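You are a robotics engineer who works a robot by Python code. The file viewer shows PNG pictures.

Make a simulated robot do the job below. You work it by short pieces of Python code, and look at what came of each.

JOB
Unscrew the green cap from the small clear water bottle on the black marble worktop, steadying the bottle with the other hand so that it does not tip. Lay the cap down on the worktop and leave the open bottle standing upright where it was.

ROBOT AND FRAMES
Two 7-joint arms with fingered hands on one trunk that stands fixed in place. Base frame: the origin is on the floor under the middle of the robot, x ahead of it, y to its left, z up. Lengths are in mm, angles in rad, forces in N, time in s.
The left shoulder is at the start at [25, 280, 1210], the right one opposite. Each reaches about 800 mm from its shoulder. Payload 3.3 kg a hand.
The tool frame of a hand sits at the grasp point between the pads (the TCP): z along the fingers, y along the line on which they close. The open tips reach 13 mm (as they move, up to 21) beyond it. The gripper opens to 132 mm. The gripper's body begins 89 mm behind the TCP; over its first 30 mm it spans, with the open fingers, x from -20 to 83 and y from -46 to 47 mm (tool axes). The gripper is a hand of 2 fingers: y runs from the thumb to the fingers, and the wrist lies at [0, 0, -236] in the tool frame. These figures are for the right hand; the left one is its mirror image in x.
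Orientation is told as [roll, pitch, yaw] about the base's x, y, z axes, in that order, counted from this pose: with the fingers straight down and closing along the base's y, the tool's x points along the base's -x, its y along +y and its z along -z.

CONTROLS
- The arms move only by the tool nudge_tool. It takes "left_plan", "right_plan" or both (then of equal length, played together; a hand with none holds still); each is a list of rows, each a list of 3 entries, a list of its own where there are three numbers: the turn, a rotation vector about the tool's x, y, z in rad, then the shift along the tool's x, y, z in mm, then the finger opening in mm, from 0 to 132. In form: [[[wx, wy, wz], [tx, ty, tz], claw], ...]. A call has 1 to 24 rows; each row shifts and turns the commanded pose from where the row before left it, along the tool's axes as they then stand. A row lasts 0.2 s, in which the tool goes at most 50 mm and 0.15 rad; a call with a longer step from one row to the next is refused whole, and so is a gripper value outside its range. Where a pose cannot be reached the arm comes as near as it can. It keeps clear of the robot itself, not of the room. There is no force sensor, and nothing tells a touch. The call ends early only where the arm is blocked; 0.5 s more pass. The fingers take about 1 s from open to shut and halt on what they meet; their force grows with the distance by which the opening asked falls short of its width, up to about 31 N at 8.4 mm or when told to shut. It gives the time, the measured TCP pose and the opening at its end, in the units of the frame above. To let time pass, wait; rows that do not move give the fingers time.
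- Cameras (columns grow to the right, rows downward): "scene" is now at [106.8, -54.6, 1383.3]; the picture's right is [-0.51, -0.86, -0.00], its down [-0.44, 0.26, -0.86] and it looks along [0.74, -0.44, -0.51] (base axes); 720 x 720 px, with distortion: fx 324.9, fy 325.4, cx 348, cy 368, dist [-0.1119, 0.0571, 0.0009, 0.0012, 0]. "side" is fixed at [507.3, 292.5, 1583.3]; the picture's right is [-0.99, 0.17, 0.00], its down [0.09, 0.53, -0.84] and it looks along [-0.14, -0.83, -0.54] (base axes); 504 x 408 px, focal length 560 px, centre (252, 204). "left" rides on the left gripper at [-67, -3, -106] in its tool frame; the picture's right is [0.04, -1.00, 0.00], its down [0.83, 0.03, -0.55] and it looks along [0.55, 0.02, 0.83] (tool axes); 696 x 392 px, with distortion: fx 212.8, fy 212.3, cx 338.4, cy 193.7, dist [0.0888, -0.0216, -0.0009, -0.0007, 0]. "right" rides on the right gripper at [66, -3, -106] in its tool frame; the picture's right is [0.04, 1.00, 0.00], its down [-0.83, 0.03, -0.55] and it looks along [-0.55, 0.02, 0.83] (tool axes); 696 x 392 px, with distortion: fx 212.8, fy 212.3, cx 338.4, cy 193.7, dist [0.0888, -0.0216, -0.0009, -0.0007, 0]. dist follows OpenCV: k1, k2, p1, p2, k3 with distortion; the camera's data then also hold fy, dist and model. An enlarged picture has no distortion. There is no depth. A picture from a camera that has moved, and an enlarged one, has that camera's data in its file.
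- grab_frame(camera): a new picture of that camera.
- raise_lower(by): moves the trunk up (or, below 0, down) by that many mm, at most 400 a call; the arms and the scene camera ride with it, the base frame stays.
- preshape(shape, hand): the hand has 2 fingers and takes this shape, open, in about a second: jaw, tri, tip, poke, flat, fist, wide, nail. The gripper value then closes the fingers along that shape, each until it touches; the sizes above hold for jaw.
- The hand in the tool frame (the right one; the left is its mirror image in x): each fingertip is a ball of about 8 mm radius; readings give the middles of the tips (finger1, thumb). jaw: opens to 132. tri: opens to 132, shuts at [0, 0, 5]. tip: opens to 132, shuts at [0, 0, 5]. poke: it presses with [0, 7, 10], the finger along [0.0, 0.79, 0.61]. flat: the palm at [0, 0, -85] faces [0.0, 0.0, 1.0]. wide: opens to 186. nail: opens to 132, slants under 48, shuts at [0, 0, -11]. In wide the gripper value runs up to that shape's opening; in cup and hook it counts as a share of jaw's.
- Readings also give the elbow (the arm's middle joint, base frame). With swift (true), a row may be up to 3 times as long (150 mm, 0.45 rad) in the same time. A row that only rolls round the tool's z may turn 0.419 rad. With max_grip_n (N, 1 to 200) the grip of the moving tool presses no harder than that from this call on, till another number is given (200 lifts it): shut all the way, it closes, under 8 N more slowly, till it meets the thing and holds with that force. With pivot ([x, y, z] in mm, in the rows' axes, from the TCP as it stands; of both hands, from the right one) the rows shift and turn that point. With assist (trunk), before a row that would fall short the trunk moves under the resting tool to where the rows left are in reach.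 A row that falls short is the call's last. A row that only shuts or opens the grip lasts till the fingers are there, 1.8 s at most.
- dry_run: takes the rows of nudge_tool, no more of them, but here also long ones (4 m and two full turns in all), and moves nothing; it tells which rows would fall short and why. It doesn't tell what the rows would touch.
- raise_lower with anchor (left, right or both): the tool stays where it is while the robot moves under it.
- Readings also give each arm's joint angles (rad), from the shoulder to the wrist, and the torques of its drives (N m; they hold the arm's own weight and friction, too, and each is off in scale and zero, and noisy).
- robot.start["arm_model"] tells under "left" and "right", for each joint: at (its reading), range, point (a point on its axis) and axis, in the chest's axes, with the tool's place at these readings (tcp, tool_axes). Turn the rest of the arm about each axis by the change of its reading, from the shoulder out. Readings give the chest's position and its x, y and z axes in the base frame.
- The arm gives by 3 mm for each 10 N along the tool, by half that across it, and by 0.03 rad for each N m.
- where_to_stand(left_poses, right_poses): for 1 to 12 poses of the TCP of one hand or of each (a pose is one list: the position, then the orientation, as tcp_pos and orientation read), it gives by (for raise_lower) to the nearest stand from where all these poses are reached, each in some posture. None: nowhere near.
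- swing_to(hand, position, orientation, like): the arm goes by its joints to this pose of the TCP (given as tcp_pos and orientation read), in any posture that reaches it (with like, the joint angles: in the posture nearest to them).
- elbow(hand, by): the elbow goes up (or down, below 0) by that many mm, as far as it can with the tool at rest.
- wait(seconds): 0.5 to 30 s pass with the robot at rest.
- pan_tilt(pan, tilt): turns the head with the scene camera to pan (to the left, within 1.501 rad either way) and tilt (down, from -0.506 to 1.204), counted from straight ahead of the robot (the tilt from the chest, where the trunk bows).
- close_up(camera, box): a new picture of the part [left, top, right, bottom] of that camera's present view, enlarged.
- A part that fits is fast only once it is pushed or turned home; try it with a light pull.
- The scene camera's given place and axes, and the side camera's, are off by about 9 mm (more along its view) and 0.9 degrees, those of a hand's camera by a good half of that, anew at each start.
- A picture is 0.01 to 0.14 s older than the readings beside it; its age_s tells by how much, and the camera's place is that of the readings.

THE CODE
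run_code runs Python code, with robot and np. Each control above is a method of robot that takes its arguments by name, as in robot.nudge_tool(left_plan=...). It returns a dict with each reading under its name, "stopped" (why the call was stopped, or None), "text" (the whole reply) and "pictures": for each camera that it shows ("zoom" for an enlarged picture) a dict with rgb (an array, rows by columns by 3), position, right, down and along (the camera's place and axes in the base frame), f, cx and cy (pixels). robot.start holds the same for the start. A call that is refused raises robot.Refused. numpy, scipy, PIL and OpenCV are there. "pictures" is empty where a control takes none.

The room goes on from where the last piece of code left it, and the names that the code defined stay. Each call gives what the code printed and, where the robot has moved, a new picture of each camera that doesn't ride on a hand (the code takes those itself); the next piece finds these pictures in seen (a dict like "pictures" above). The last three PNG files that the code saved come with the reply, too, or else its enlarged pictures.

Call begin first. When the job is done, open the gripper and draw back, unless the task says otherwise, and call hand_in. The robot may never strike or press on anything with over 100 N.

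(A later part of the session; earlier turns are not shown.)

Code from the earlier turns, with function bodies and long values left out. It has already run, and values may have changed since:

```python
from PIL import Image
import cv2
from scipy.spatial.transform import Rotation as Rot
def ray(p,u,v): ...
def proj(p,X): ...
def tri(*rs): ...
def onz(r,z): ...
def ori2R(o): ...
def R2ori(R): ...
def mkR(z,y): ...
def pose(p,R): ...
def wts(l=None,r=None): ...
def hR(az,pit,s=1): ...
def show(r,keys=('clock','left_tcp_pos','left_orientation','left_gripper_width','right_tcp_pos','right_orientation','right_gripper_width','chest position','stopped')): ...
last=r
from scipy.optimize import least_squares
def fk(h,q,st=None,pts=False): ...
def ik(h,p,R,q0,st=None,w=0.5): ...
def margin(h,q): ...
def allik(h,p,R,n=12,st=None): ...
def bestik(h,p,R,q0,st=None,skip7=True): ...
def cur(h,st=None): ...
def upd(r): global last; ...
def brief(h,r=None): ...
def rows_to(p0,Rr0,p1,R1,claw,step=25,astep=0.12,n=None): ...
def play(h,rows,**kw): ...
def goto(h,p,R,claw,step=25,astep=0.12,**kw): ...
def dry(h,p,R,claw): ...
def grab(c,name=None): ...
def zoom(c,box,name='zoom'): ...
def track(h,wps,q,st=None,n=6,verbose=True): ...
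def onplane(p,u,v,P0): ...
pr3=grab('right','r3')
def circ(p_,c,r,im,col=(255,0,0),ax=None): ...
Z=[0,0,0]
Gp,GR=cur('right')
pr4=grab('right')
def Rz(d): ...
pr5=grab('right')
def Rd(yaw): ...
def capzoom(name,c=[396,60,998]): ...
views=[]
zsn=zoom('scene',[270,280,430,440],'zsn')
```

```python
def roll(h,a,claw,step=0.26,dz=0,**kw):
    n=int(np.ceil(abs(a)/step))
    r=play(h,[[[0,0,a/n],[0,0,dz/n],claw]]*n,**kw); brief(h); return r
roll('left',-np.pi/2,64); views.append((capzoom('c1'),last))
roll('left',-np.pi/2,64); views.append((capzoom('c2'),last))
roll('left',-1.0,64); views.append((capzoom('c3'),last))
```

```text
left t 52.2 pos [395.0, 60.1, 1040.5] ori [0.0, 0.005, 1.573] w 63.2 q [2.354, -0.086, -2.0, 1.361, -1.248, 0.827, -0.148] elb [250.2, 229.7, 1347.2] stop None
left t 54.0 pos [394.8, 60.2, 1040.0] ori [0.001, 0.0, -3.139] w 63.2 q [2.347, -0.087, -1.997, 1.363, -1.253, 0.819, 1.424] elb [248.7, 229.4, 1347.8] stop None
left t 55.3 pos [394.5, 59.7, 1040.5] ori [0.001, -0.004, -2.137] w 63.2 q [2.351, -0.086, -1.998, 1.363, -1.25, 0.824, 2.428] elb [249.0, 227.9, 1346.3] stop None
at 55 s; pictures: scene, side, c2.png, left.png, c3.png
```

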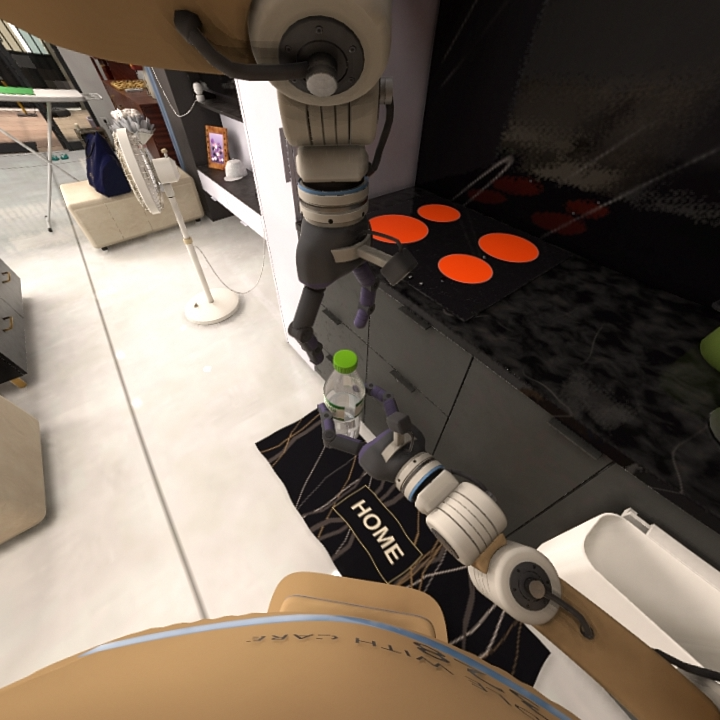

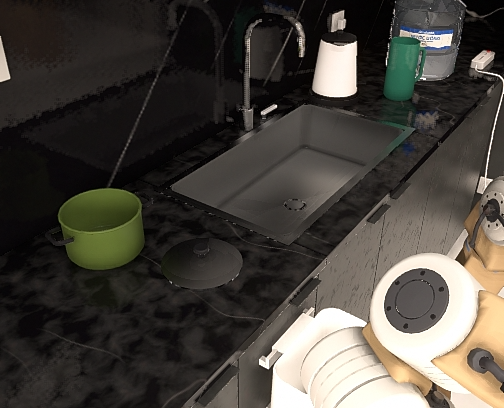

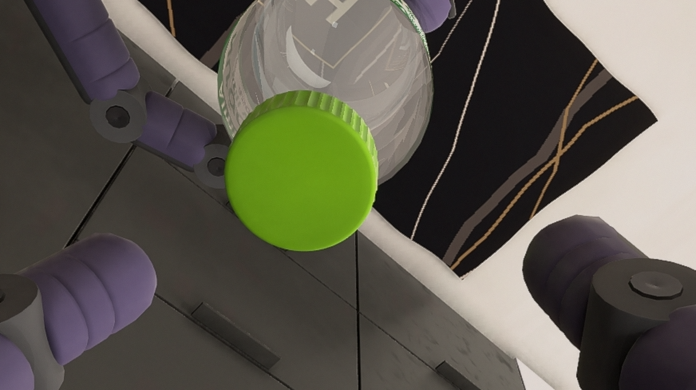

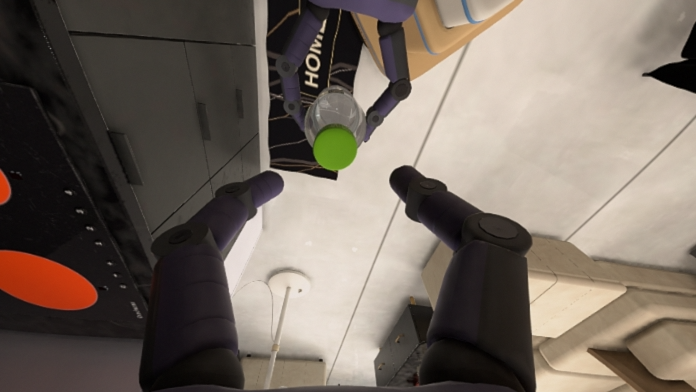

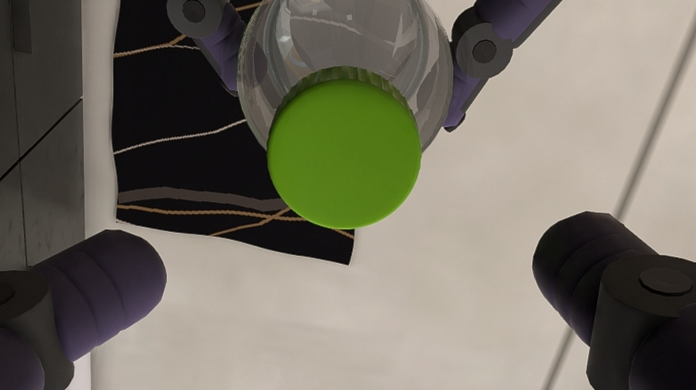

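```python
def greenmask(p):
    hsv=cv2.cvtColor(p['rgb'],cv2.COLOR_RGB2HSV)
    m=((hsv[...,0]>30)&(hsv[...,0]<58)&(hsv[...,1]>150)&(hsv[...,2]>25)).astype(np.uint8)
    m=cv2.morphologyEx(m,cv2.MORPH_OPEN,np.ones((5,5),np.uint8))
    n,l,s,c=cv2.connectedComponentsWithStats(m); k=1+np.argmax(s[1:,4]); return (l==k)
def projn(p,X):
    d=X-p['position']; z=d@p['along']; return np.c_[p['f']*(d@p['right'])/z+p['cx'],p['f']*(d@p['down'])/z+p['cy']]
angs=np.linspace(0,2*np.pi,24,endpoint=False); D=np.c_[np.cos(angs),np.sin(angs)]
def supp(p):
    ys,xs=np.nonzero(greenmask(p)); return (np.c_[xs,ys]@D.T).max(0)
th=np.linspace(0,2*np.pi,120)
def cylpts(c,r,h,tx,ty):
    Rr=Rot.from_rotvec([tx,ty,0]).as_matrix()
    ring=np.c_[r*np.cos(th),r*np.sin(th),0*th]
    return np.r_[ring,ring-[0,0,h]]@Rr.T+c
def fitcap(ps,c0,free=True):
    Sx=[supp(p) for p in ps]
    def f(x):
        X=cylpts(x[:3],x[3],x[4],x[5],x[6])
        return np.r_[np.concatenate([(projn(p,X)@D.T).max(0)-s for p,s in zip(ps,Sx)]),20*x[5:7]]
    s=least_squares(f,np.r_[c0,16,13,0,0]); return s.x,np.sqrt(np.mean(s.fun**2))
print(fitcap([v[0] for v in views],[398,56,998]))
print(tri(ray(views[0][0],385,226),ray(views[2][0],300,178),ray(views[3][0],344,154)))
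print(tri(ray(views[0][0],385,226),ray(views[2][0],300,178),ray(zsn,340,357)))
for z in (996,999): print([onz(ray(views[i][0],*uv),z) for i,uv in [(0,(385,226)),(2,(300,178)),(3,(344,154))]])
brief('right')
```

```text
(array([ 390.037,   49.03 , 1004.995,   15.253,    9.525,    0.397,
         -0.058]), np.float64(5.4831549852693104))
(array([ 390.371,   51.002, 1002.215]), [1.7, 0.9, 0.9])
(array([ 389.246,   53.315, 1001.25 ]), [0.7, 3.5, 4.2])
[array([386.95 ,  52.515, 996.   ]), array([392.902,  49.559, 996.   ]), array([392.251,  52.139, 996.   ])]
[array([388.425,  52.595, 999.   ]), array([391.623,  49.807, 999.   ]), array([391.541,  51.206, 999.   ])]
right t 55.3 pos [396.0, 58.8, 905.2] ori [-0.019, 1.477, -2.376] w 49.6 q [0.192, 0.257, -1.016, 1.995, 0.215, -0.429, 1.772] elb [88.1, -329.8, 877.7] stop None
at 55 s; pictures: none, as the robot has not moved
```

```python
zr5=zoom('right',[198,80,478,240],'zr5')
pr5b=grab('right','r5')
def big(p,box,s=3): return cv2.resize(p['rgb'][box[1]:box[3],box[0]:box[2]],None,fx=s,fy=s,interpolation=cv2.INTER_CUBIC)
bx=[270,0,420,330]
Image.fromarray(np.hstack([big(pr3,bx,2),big(pr4,bx,2),big(pr5,bx,2),big(pr5b,bx,2)])).save('cmp.png')
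zs2=zoom('scene',[290,340,410,460],'zs2')
```

```text
at 55 s; pictures: r5.png, cmp.png, zs2.png
```

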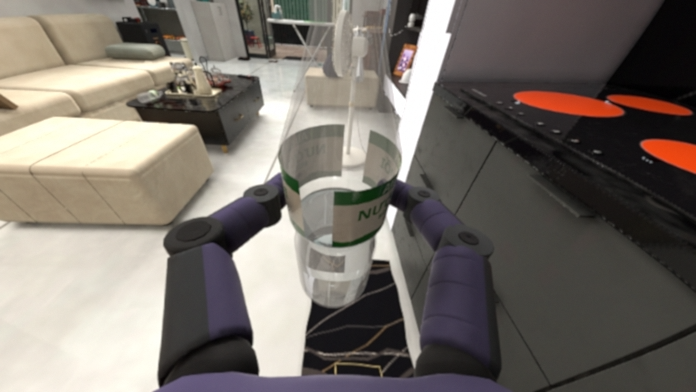

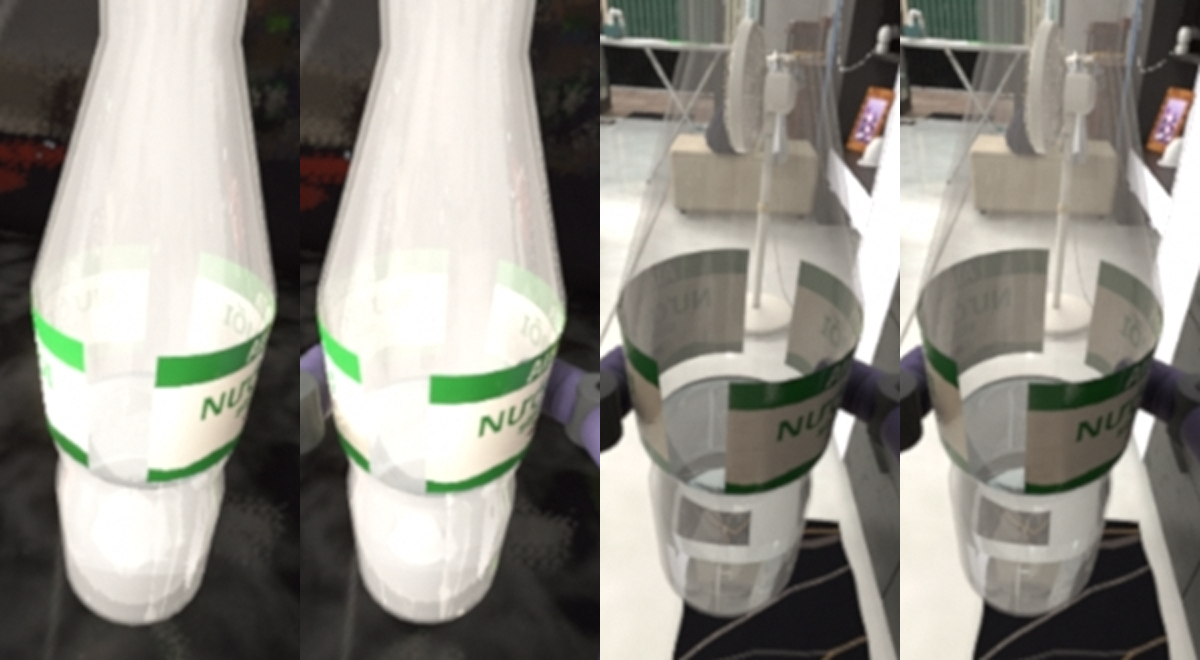

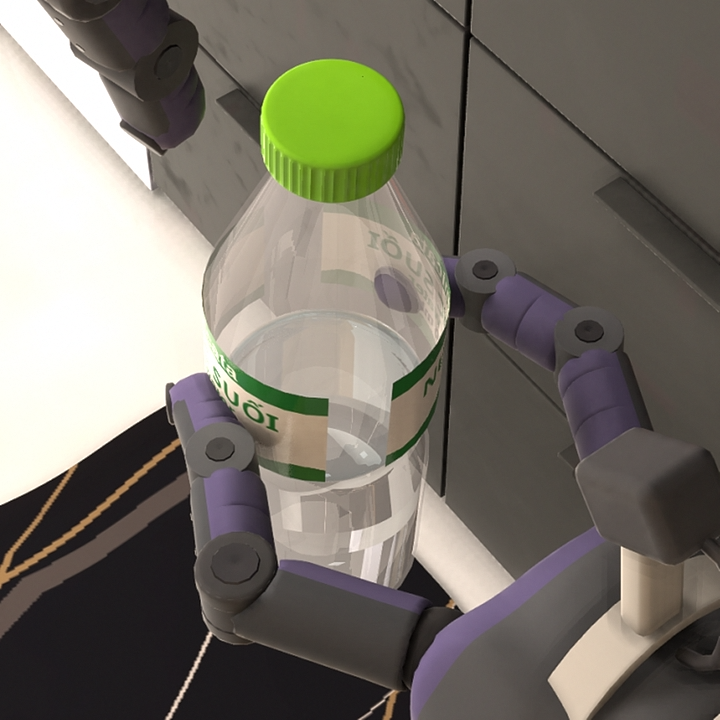

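```python
def latfit(obs,z):
    A=[];b=[]
    for p,(u,v) in obs:
        o,d=ray(p,u,v); n=np.cross(d,[0,0,1]); n/=np.linalg.norm(n)
        A.append(n[:2]); b.append(n[:2]@o[:2])
    x=np.linalg.lstsq(np.array(A),np.array(b),rcond=None)[0]; return x,np.array(A)@x-np.array(b)
o=[(views[0][0],(365.5,100)),(views[2][0],(326,65)),(views[3][0],(345.5,78))]
print('shoulder',latfit(o,930),tri(*[ray(p,*uv) for p,uv in o]))
o=[(views[0][0],(385,226)),(views[2][0],(300,178)),(views[3][0],(344,154))]
print('cap',latfit(o,1000))
ims=[v[0]['rgb'] for v in views]
Image.fromarray(np.vstack([np.hstack(ims[:2]),np.hstack(ims[2:])])).save('four.png')
```

```text
shoulder (array([394.074,  54.249]), array([-1.392, -1.257, -0.239])) (array([392.54 ,  55.012, 921.838]), [0.6, 3.4, 3.2])
cap (array([391.042,  51.226]), array([-1.508, -1.282, -0.409]))
at 55 s; pictures: four.png
```

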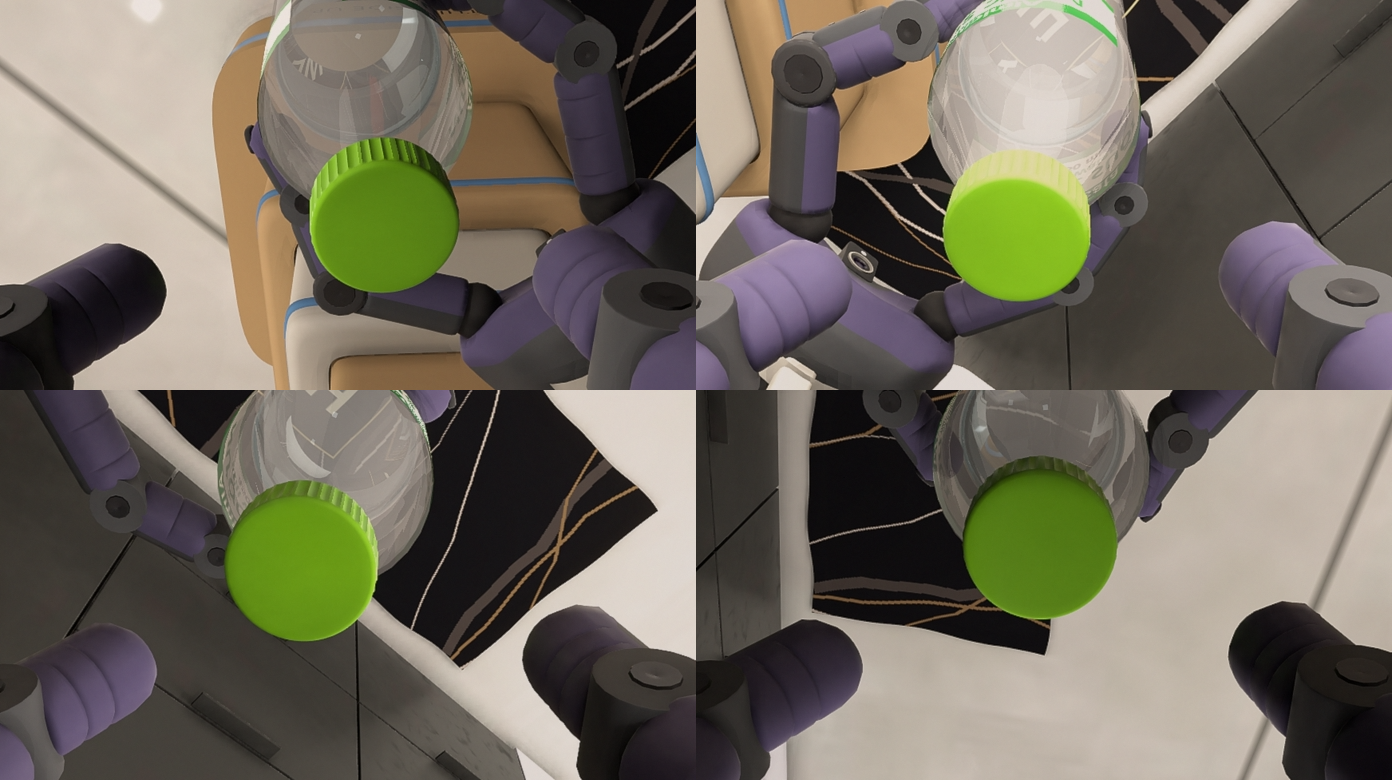

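```python
uvs=[(385,226),(321,238),(300,178),(344,154)]
A=[];b=[]
for (p_,st),uv in zip(views,uvs):
    X=onz(ray(p_,*uv),1000); R=cur('left',st)[1]
    A.append(np.c_[np.eye(2),R[:2,:2]]); b.append(X[:2]); print(X)
x=np.linalg.lstsq(np.vstack(A),np.concatenate(b),rcond=None)[0]; print(x,np.vstack(A)@x-np.concatenate(b))
bias=x[2:]; CT=np.array([x[0],x[1],1000.])
ax=np.array([-0.043,-0.043,1]); ax/=np.linalg.norm(ax)
def Rc(yaw): return mkR(-ax,[-np.sin(yaw),np.cos(yaw),0])
roll('left',4.146-0.2,64,step=0.35)
goto('left',CT+25*ax,Rc(0.2),56,step=10)
goto('left',CT+0*ax,Rc(0.2),56,step=8)
zs3=zoom('scene',[295,310,395,410],'zs3')
c4=capzoom('c4',CT)
```

```text
[ 388.917   52.621 1000.   ]
[ 389.261   50.847 1000.   ]
[ 391.197   49.89  1000.   ]
[ 391.304   50.895 1000.   ]
[390.115  51.254   0.753   1.197] [ 0.442 -0.172 -0.341 -0.349 -0.325  0.169  0.225  0.353]
left t 58.3 pos [394.5, 58.8, 1037.5] ori [0.001, 0.003, 0.199] w 63.2 q [2.527, -0.14, -2.3, 1.485, -0.735, 0.972, -1.237] elb [217.2, 218.3, 1374.2] stop None
left t 59.2 pos [388.9, 51.2, 1026.0] ori [0.03, -0.051, 0.196] w 55.9 q [2.513, -0.175, -2.239, 1.517, -0.806, 0.892, -1.211] elb [216.6, 209.4, 1373.4] stop None
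left t 60.4 pos [389.7, 49.8, 1001.4] ori [0.03, -0.051, 0.196] w 56.2 q [2.459, -0.176, -2.241, 1.545, -0.794, 0.817, -1.187] elb [227.7, 207.8, 1363.8] stop None
at 60 s; pictures: scene, side, zs3.png, left.png, c4.png
```

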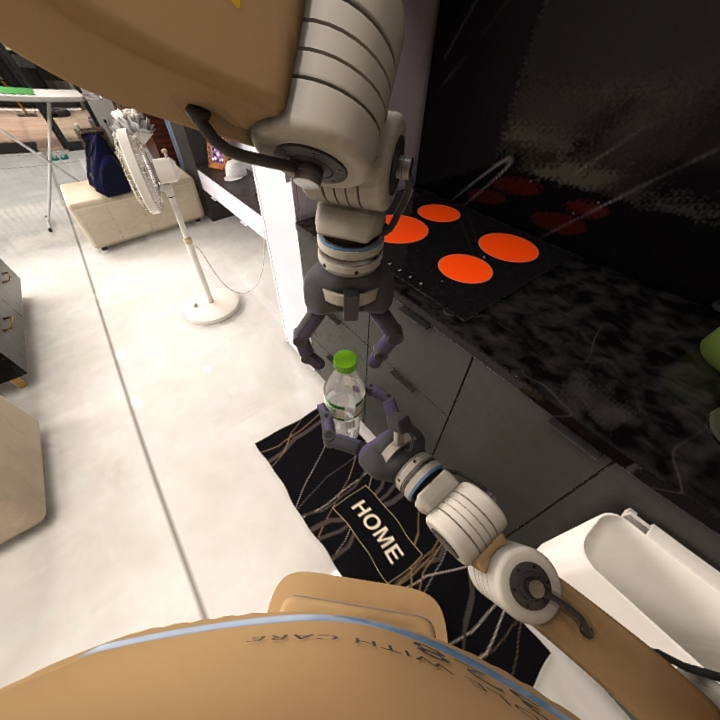

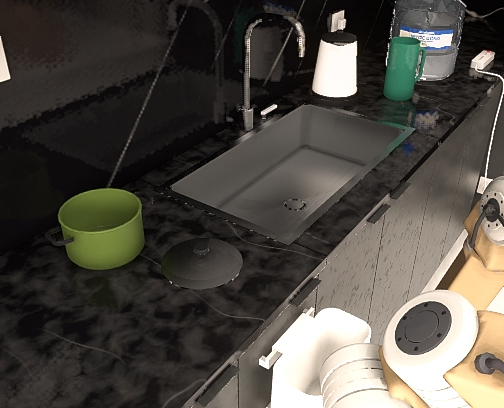

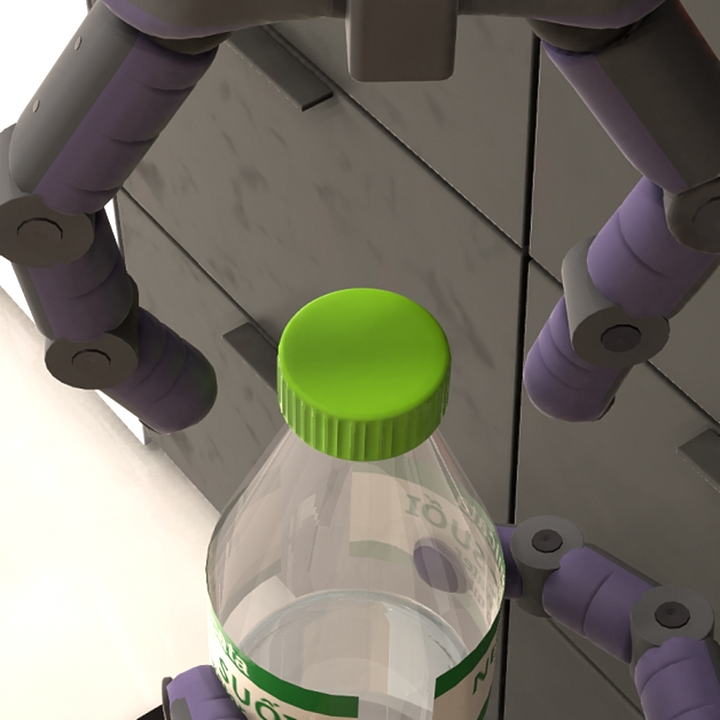

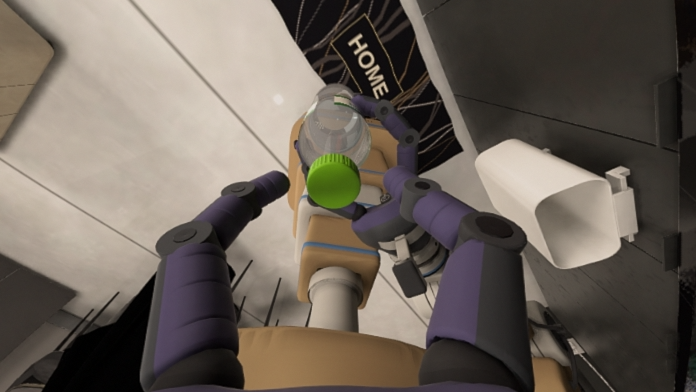

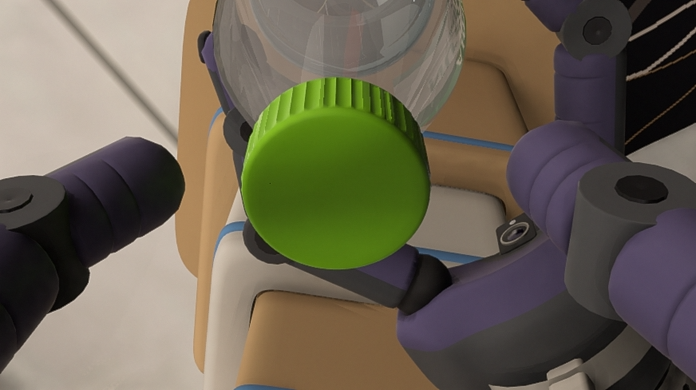

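```python
p,R=cur('left')
upd(robot.nudge_tool(left_plan=[[Z,(R.T@np.array([0.3,1.3,-0.5])).tolist(),56]]))
roll('left',1.45,56,step=0.3)
upd(robot.nudge_tool(left_plan=[[Z,Z,0]],max_grip_n=6)); brief('left')
upd(robot.nudge_tool(left_plan=[[Z,Z,0],[Z,Z,0]],max_grip_n=200)); brief('left'); brief('right')
s0=zoom('scene',[295,325,395,425],'s0'); l0=capzoom('l0',CT); rr0=zoom('right',[198,80,478,240],'rr0')
roll('left',-0.5,0,step=0.07); brief('right'); print(last['left_joint torques'],last['right_joint torques'])
s1=zoom('scene',[295,325,395,425],'s1'); l1=capzoom('l1',CT); rr1=zoom('right',[198,80,478,240],'rr1')
Image.fromarray(np.hstack([s0['rgb'],s1['rgb']])).save('A.png')
Image.fromarray(np.vstack([np.hstack([l0['rgb'],l1['rgb']]),np.hstack([rr0['rgb'],rr1['rgb']])])).save('B.png')
```

```text
left t 62.7 pos [391.2, 52.6, 1000.5] ori [0.055, 0.027, -1.25] w 56.2 q [2.491, -0.195, -2.304, 1.56, -0.695, 0.834, -2.59] elb [222.5, 200.8, 1365.1] stop None
left t 64.6 pos [391.2, 52.6, 1000.6] ori [0.054, 0.025, -1.246] w 27.7 q [2.489, -0.194, -2.302, 1.56, -0.695, 0.834, -2.585] elb [222.5, 200.8, 1365.1] stop None
left t 65.5 pos [391.1, 52.8, 1000.0] ori [0.054, 0.027, -1.248] w 26.5 q [2.489, -0.194, -2.304, 1.562, -0.695, 0.833, -2.587] elb [222.5, 200.8, 1365.1] stop None
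right t 65.5 pos [397.1, 59.0, 905.1] ori [-0.019, 1.483, -2.376] w 49.1 q [0.187, 0.253, -1.018, 1.988, 0.222, -0.417, 1.765] elb [85.5, -330.2, 876.4] stop None
left t 67.6 pos [391.1, 51.3, 998.6] ori [0.061, -0.003, -0.761] w 26.1 q [2.442, -0.169, -2.222, 1.538, -0.834, 0.803, -2.171] elb [232.1, 209.5, 1358.7] stop None
right t 67.6 pos [396.7, 58.9, 905.3] ori [0.079, 1.48, -2.271] w 49.2 q [0.192, 0.262, -1.018, 1.991, 0.211, -0.417, 1.77] elb [87.6, -331.6, 877.3] stop None
[11.65, 5.27, 1.5, -3.56, -0.69, 0.37, 0.41] [6.26, -2.03, 3.23, 5.66, 1.42, 1.16, 0.27]
at 68 s; pictures: scene, side, rr1.png, A.png, B.png
```

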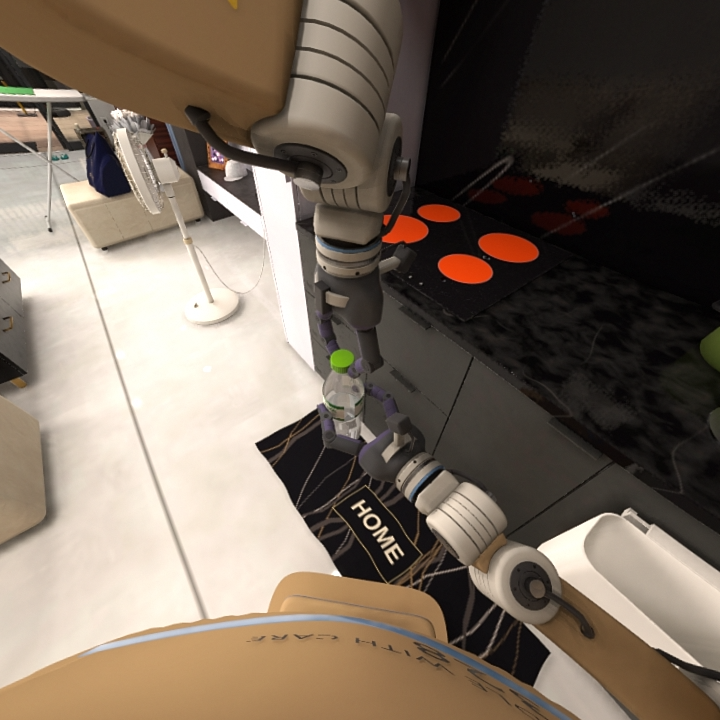

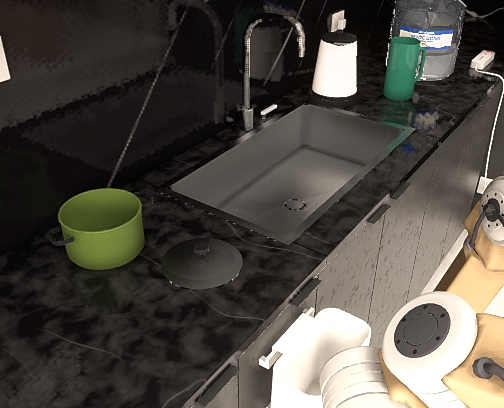

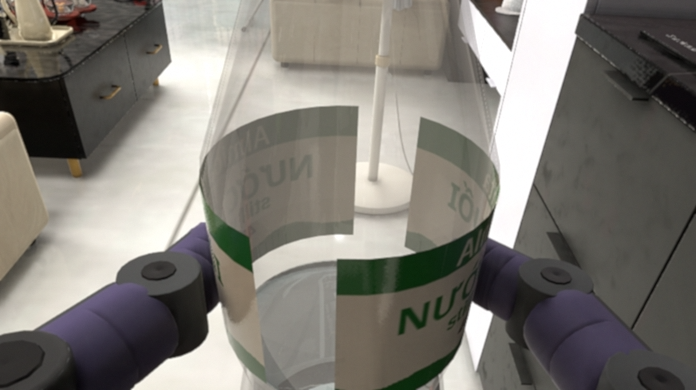

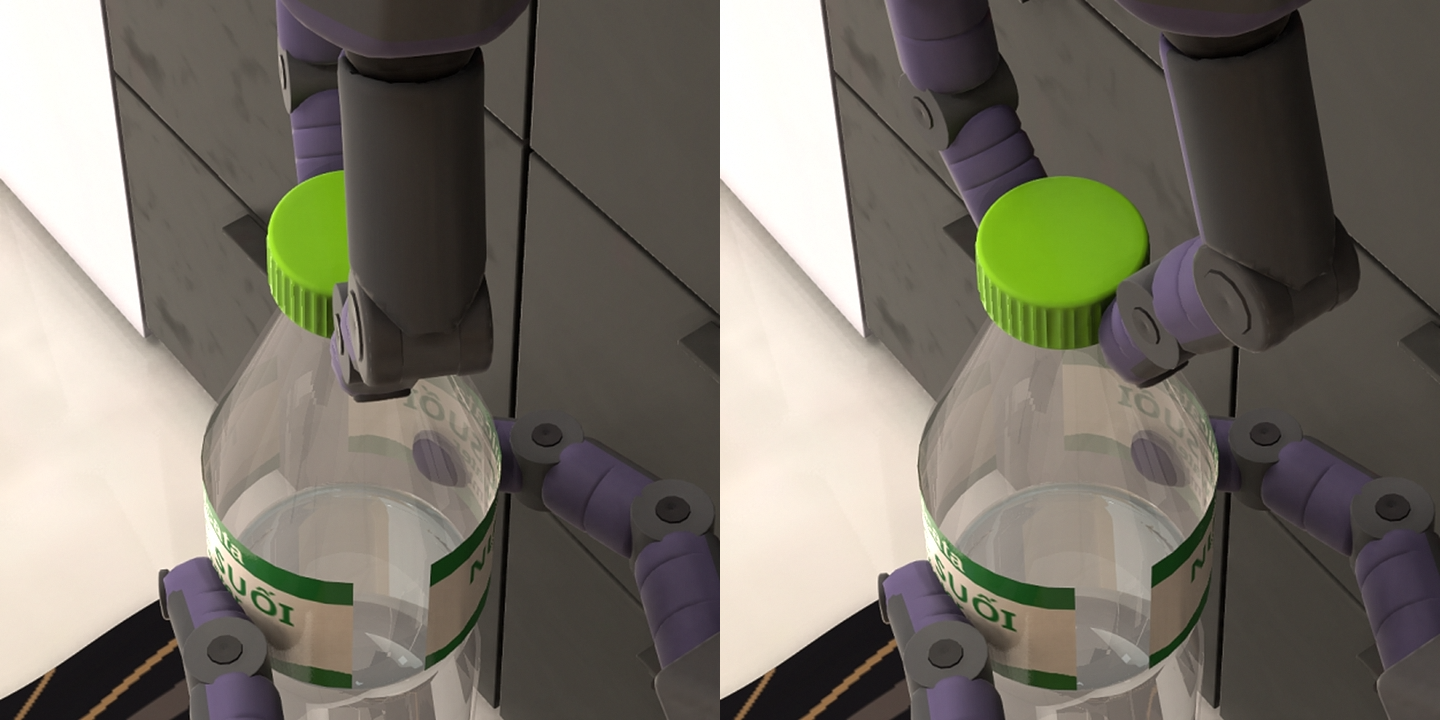

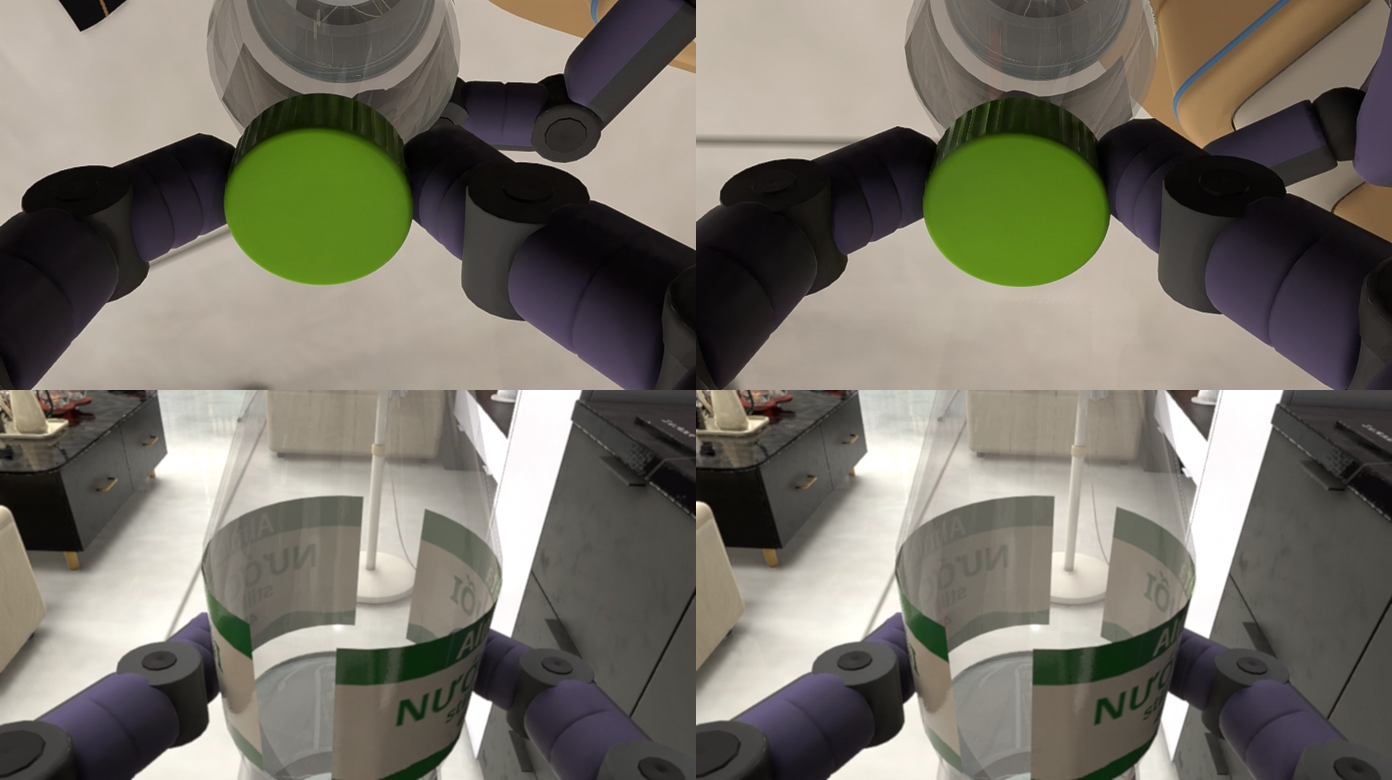

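```python
strips=[]
for i in range(4):
    if i: roll('left',-0.06,0,step=0.06)
    a=zoom('scene',[312,330,372,390],'tmp'); b=zoom('left',[275,140,391,205],'tmp')
    print(last['left_joint torques'],last['right_joint torques'])
    bb=np.clip(b['rgb'][:240].astype(float)*2.2,0,255).astype(np.uint8)
    strips.append(np.hstack([a['rgb'][330:570,150:600],bb[:,150:550]]))
Image.fromarray(np.vstack(strips)).save('A.png')
```

```text
[11.65, 5.27, 1.5, -3.56, -0.69, 0.37, 0.41] [6.26, -2.03, 3.23, 5.66, 1.42, 1.16, 0.27]
left t 68.1 pos [391.5, 51.4, 998.7] ori [0.061, -0.003, -0.702] w 26.1 q [2.433, -0.171, -2.215, 1.527, -0.852, 0.808, -2.122] elb [231.5, 208.4, 1355.6] stop None
[11.26, 5.69, 2.12, -3.85, -0.75, 0.3, 0.41] [5.76, -2.8, 3.24, 5.48, 1.48, 1.06, 0.23]
left t 68.6 pos [391.9, 51.8, 1000.5] ori [0.061, -0.013, -0.644] w 26.1 q [2.431, -0.161, -2.197, 1.538, -0.867, 0.791, -2.063] elb [228.7, 213.7, 1357.1] stop None
[11.85, 5.17, 2.21, -4.04, -0.58, 0.37, 0.29] [5.75, -2.6, 3.03, 5.39, 1.39, 0.85, 0.23]
left t 69.1 pos [391.4, 52.0, 999.0] ori [0.06, -0.011, -0.575] w 26.1 q [2.421, -0.162, -2.192, 1.525, -0.887, 0.794, -2.011] elb [233.0, 210.8, 1356.4] stop None
[11.33, 4.5, 2.24, -3.61, -0.62, 0.41, 0.18] [5.94, -3.01, 2.95, 5.67, 1.3, 1.13, 0.2]
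at 69 s; pictures: scene, side, tmp.png, A.png
```

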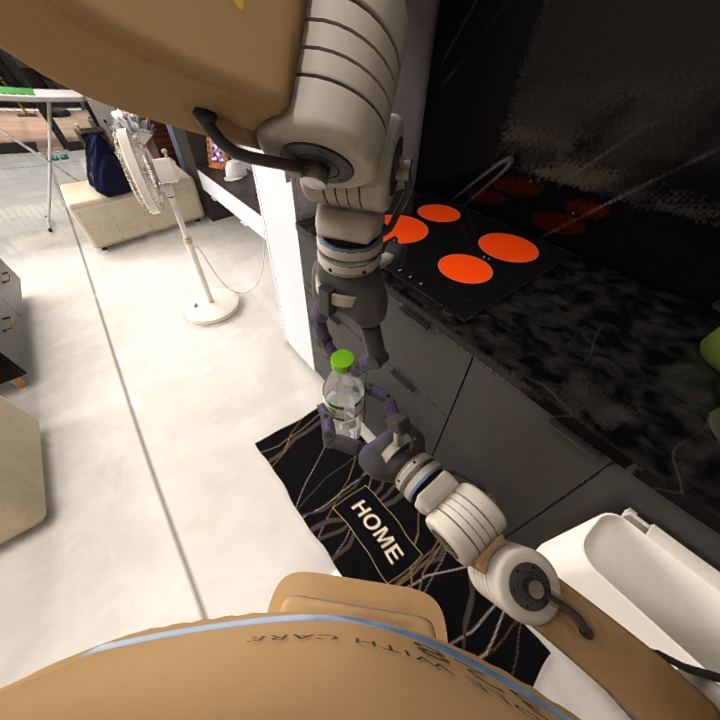

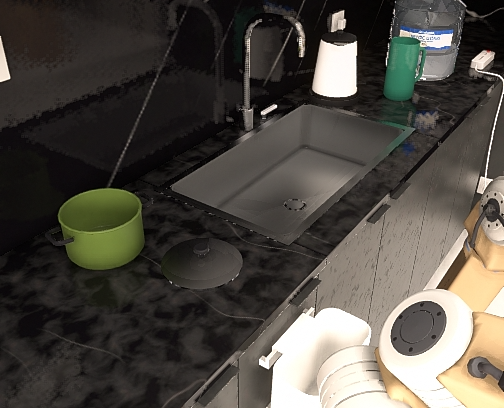

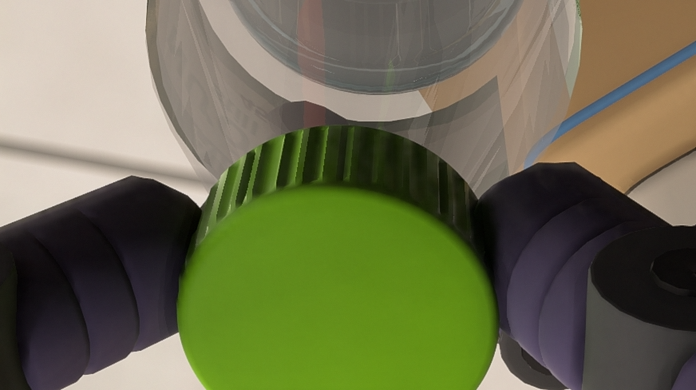

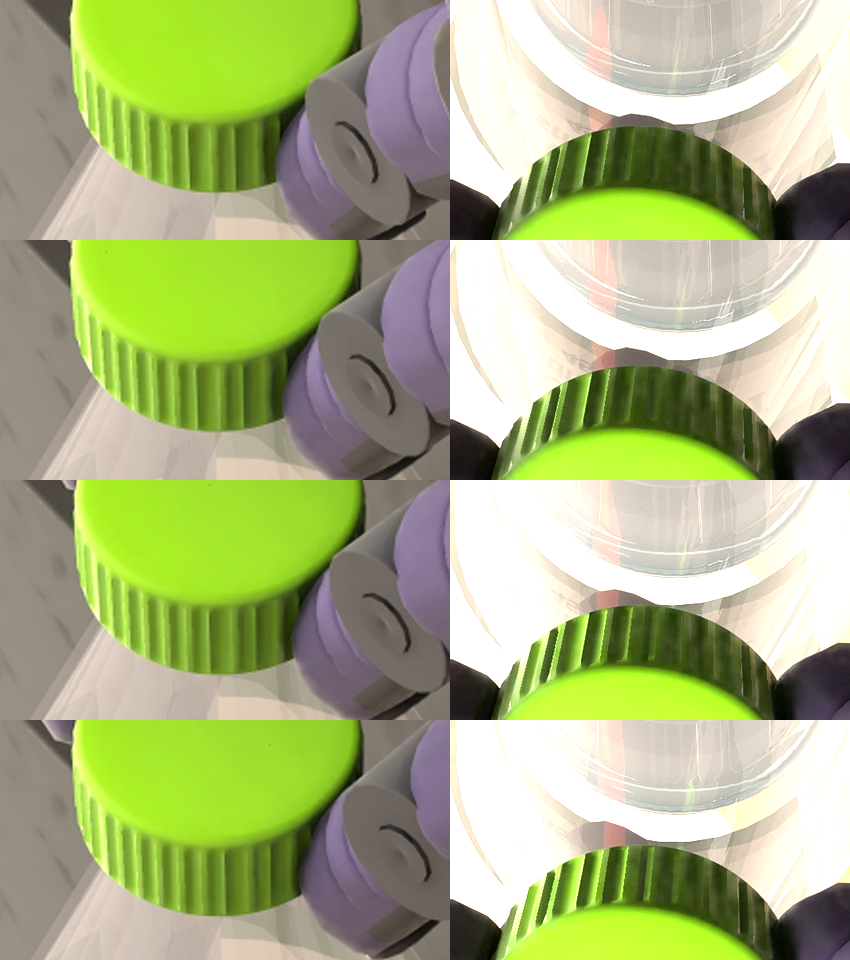

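```python
ims=[]
for i in range(3):
    roll('left',-1.5,0,step=0.13,dz=-0.8); print(last['left_joint torques'],last['right_joint torques'],last['right_tcp_pos'],last['right_gripper_width'])
    a=zoom('scene',[295,325,395,425],'tmp'); ims.append(cv2.resize(a['rgb'],(540,540)))
    if last['stopped'] or last['left_gripper_width']<20: break
Image.fromarray(np.hstack(ims)).save('A.png')
l2=capzoom('l2',CT); rr2=grab('right')
```

```text
left t 71.9 pos [390.1, 53.5, 1000.5] ori [-0.009, -0.06, 0.933] w 25.5 q [2.292, -0.112, -1.979, 1.454, -1.215, 0.684, -0.665] elb [256.1, 220.4, 1331.3] stop None
[13.18, 4.29, 3.26, -3.49, -0.08, 0.0, 0.03] [6.49, -3.46, 1.77, 5.83, 0.41, 1.36, -0.04] [396.4, 58.6, 904.7] 49.2
left t 74.7 pos [389.9, 51.7, 1001.7] ori [-0.06, 0.004, 2.435] w 26.0 q [2.299, -0.113, -1.99, 1.457, -1.201, 0.695, 0.841] elb [256.6, 222.9, 1329.5] stop None
[14.02, 4.33, 3.83, -4.42, 0.83, -0.69, 0.06] [5.25, -3.65, -0.42, 6.03, -1.16, 1.01, -0.39] [397.3, 57.3, 905.3] 49.7
left t 77.6 pos [390.8, 51.0, 1004.3] ori [0.0, 0.062, -2.35] w 26.0 q [2.295, -0.117, -1.972, 1.443, -1.227, 0.689, 2.325] elb [254.2, 221.1, 1333.3] stop None
[12.22, 5.04, 3.08, -3.92, 0.14, -0.29, -0.05] [5.8, -3.77, 0.66, 5.99, -0.05, 1.43, -0.16] [397.2, 57.9, 906.0] 49.4
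at 78 s; pictures: scene, side, left.png, l2.png, right.png
```

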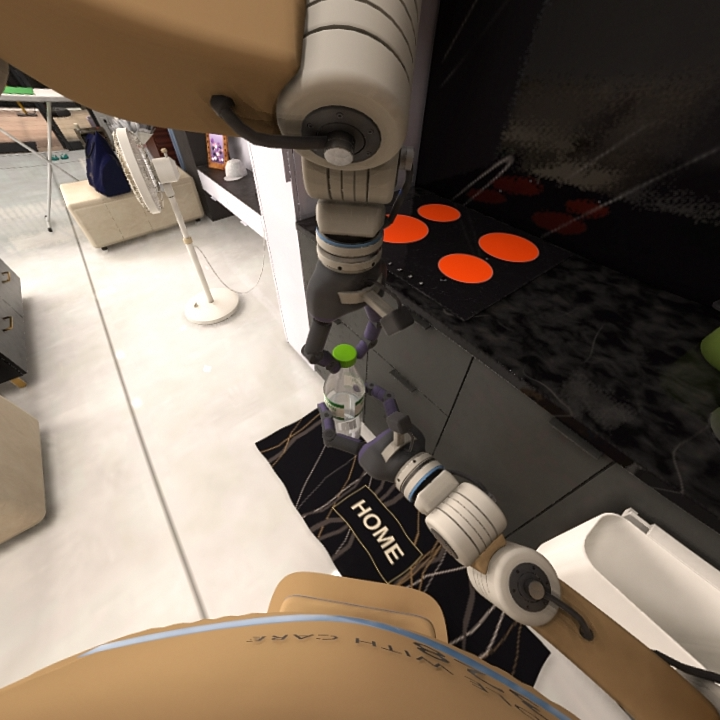

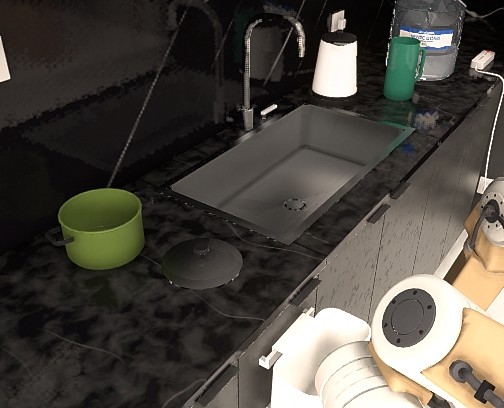

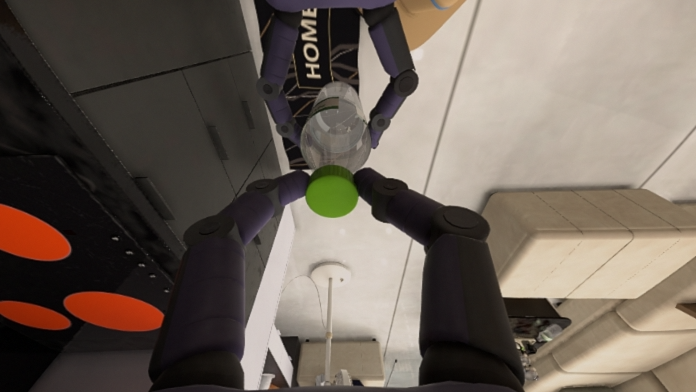

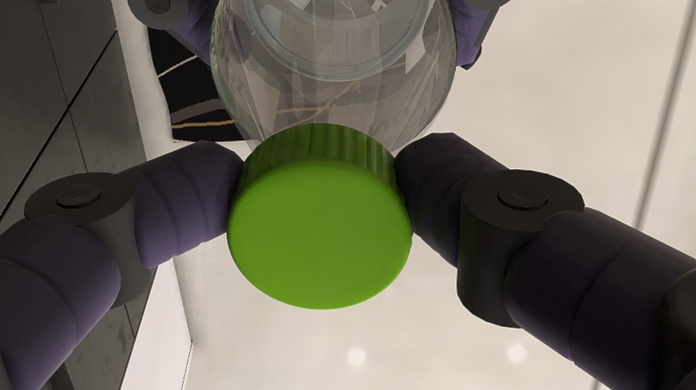

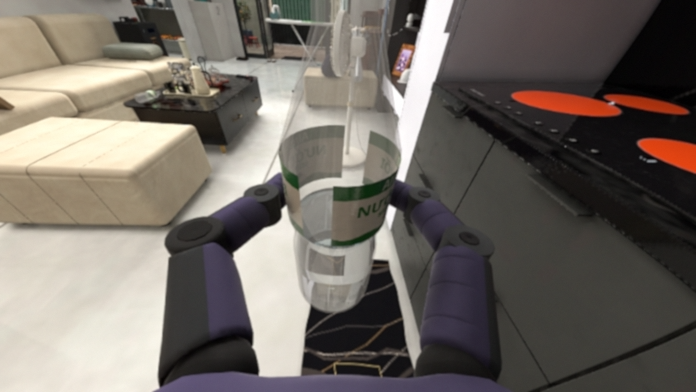

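```python
a0=zoom('scene',[305,325,385,405],'tmp')
ims=[a0['rgb']]
for i in range(1):
    upd(robot.nudge_tool(left_plan=[[Z,[0,0,-1.5],0]]*2)); brief('left'); print(last['left_joint torques'],last['right_joint torques'],last['right_tcp_pos'])
    ims.append(zoom('scene',[305,325,385,405],'tmp')['rgb'])
Image.fromarray(np.hstack(ims)).save('B.png')
Image.open('A.png').save('A2.png')
```

```text
left t 78.3 pos [389.9, 52.0, 1006.5] ori [-0.001, 0.059, -2.349] w 25.8 q [2.299, -0.115, -1.972, 1.438, -1.23, 0.696, 2.318] elb [254.5, 220.0, 1333.1] stop None
[13.17, 3.97, 3.18, -3.75, -0.1, -0.12, -0.05] [5.84, -3.29, 1.73, 6.32, 0.22, 1.3, -0.06] [397.1, 58.2, 906.1]
at 78 s; pictures: scene, side, tmp.png, B.png, A2.png
```

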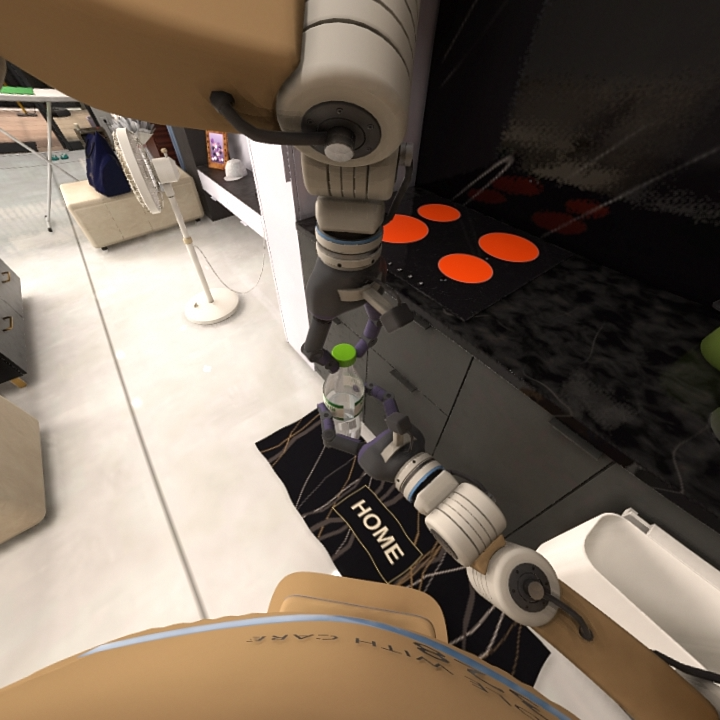

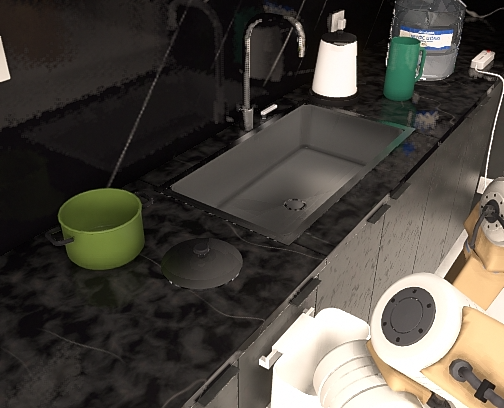

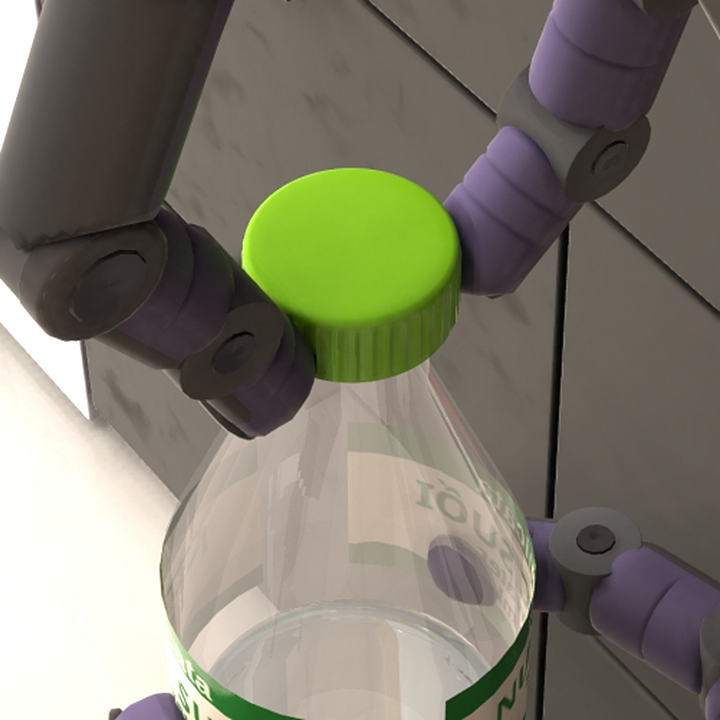

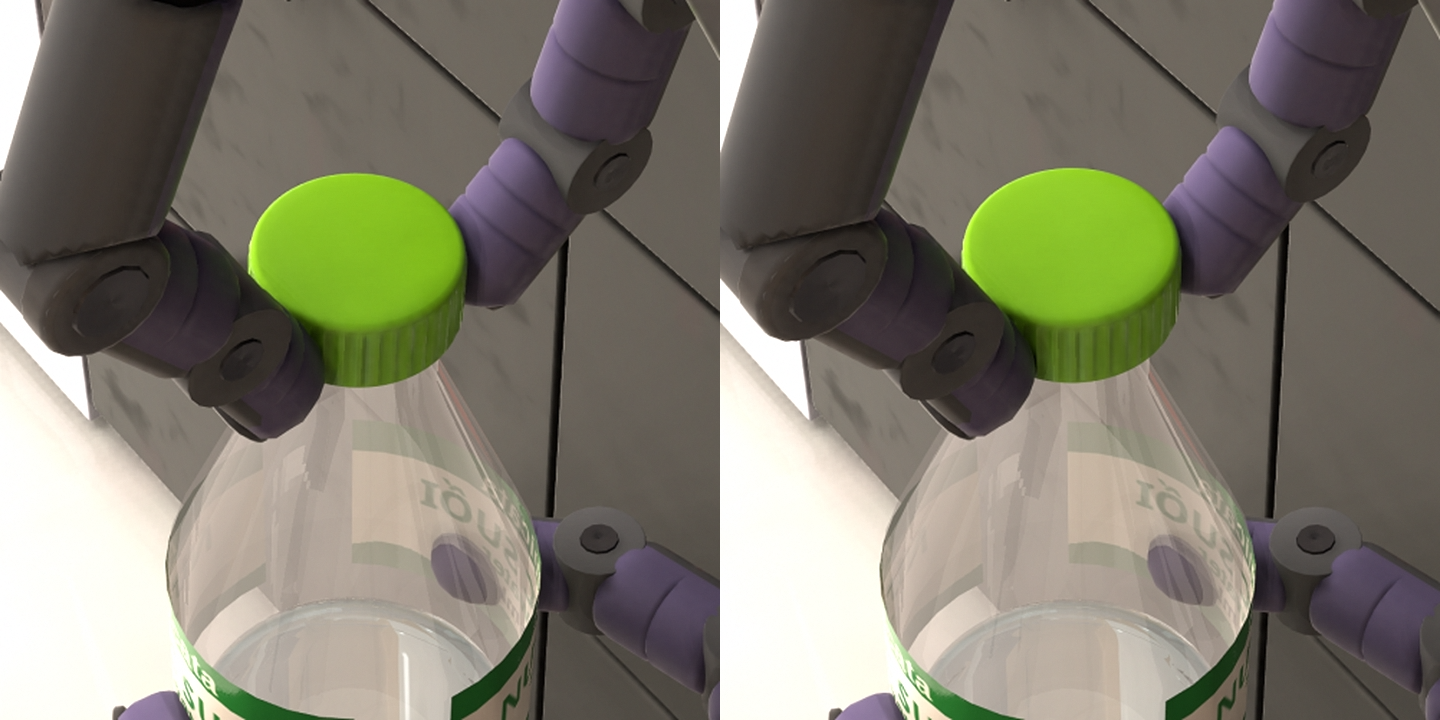

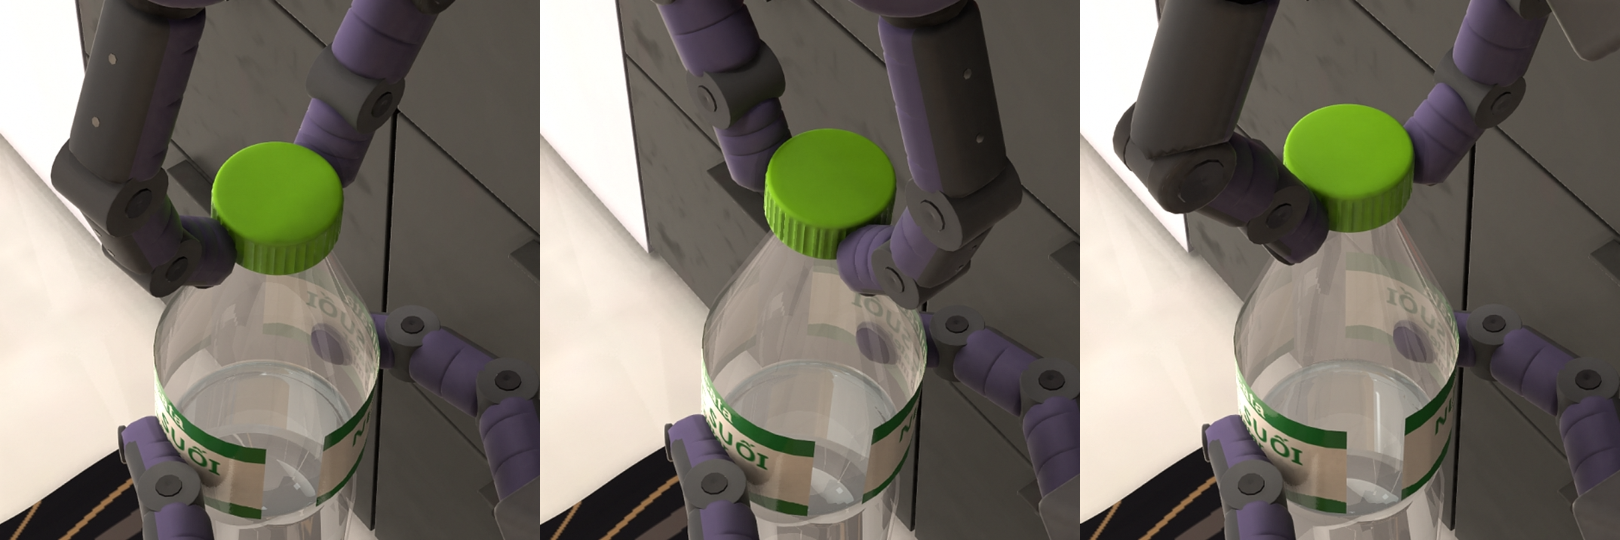

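```python
upd(robot.nudge_tool(left_plan=[[Z,[0,0,-1.7],0]]*3)); brief('left'); print(last['left_joint torques'],last['right_joint torques'],last['right_tcp_pos'])
ims=[ims[-1],zoom('scene',[305,325,385,405],'tmp')['rgb']]
Image.fromarray(np.hstack(ims)).save('B.png')
```

```text
left t 79.1 pos [389.6, 51.2, 1011.2] ori [0.001, 0.062, -2.351] w 25.8 q [2.318, -0.122, -1.991, 1.442, -1.208, 0.717, 2.327] elb [249.2, 220.2, 1339.4] stop None
[12.6, 4.67, 2.84, -3.51, -0.14, 0.05, -0.02] [6.15, -2.83, 2.06, 6.45, 0.46, 1.32, -0.03] [396.9, 58.2, 905.6]
at 79 s; pictures: scene, side, tmp.png, B.png
```

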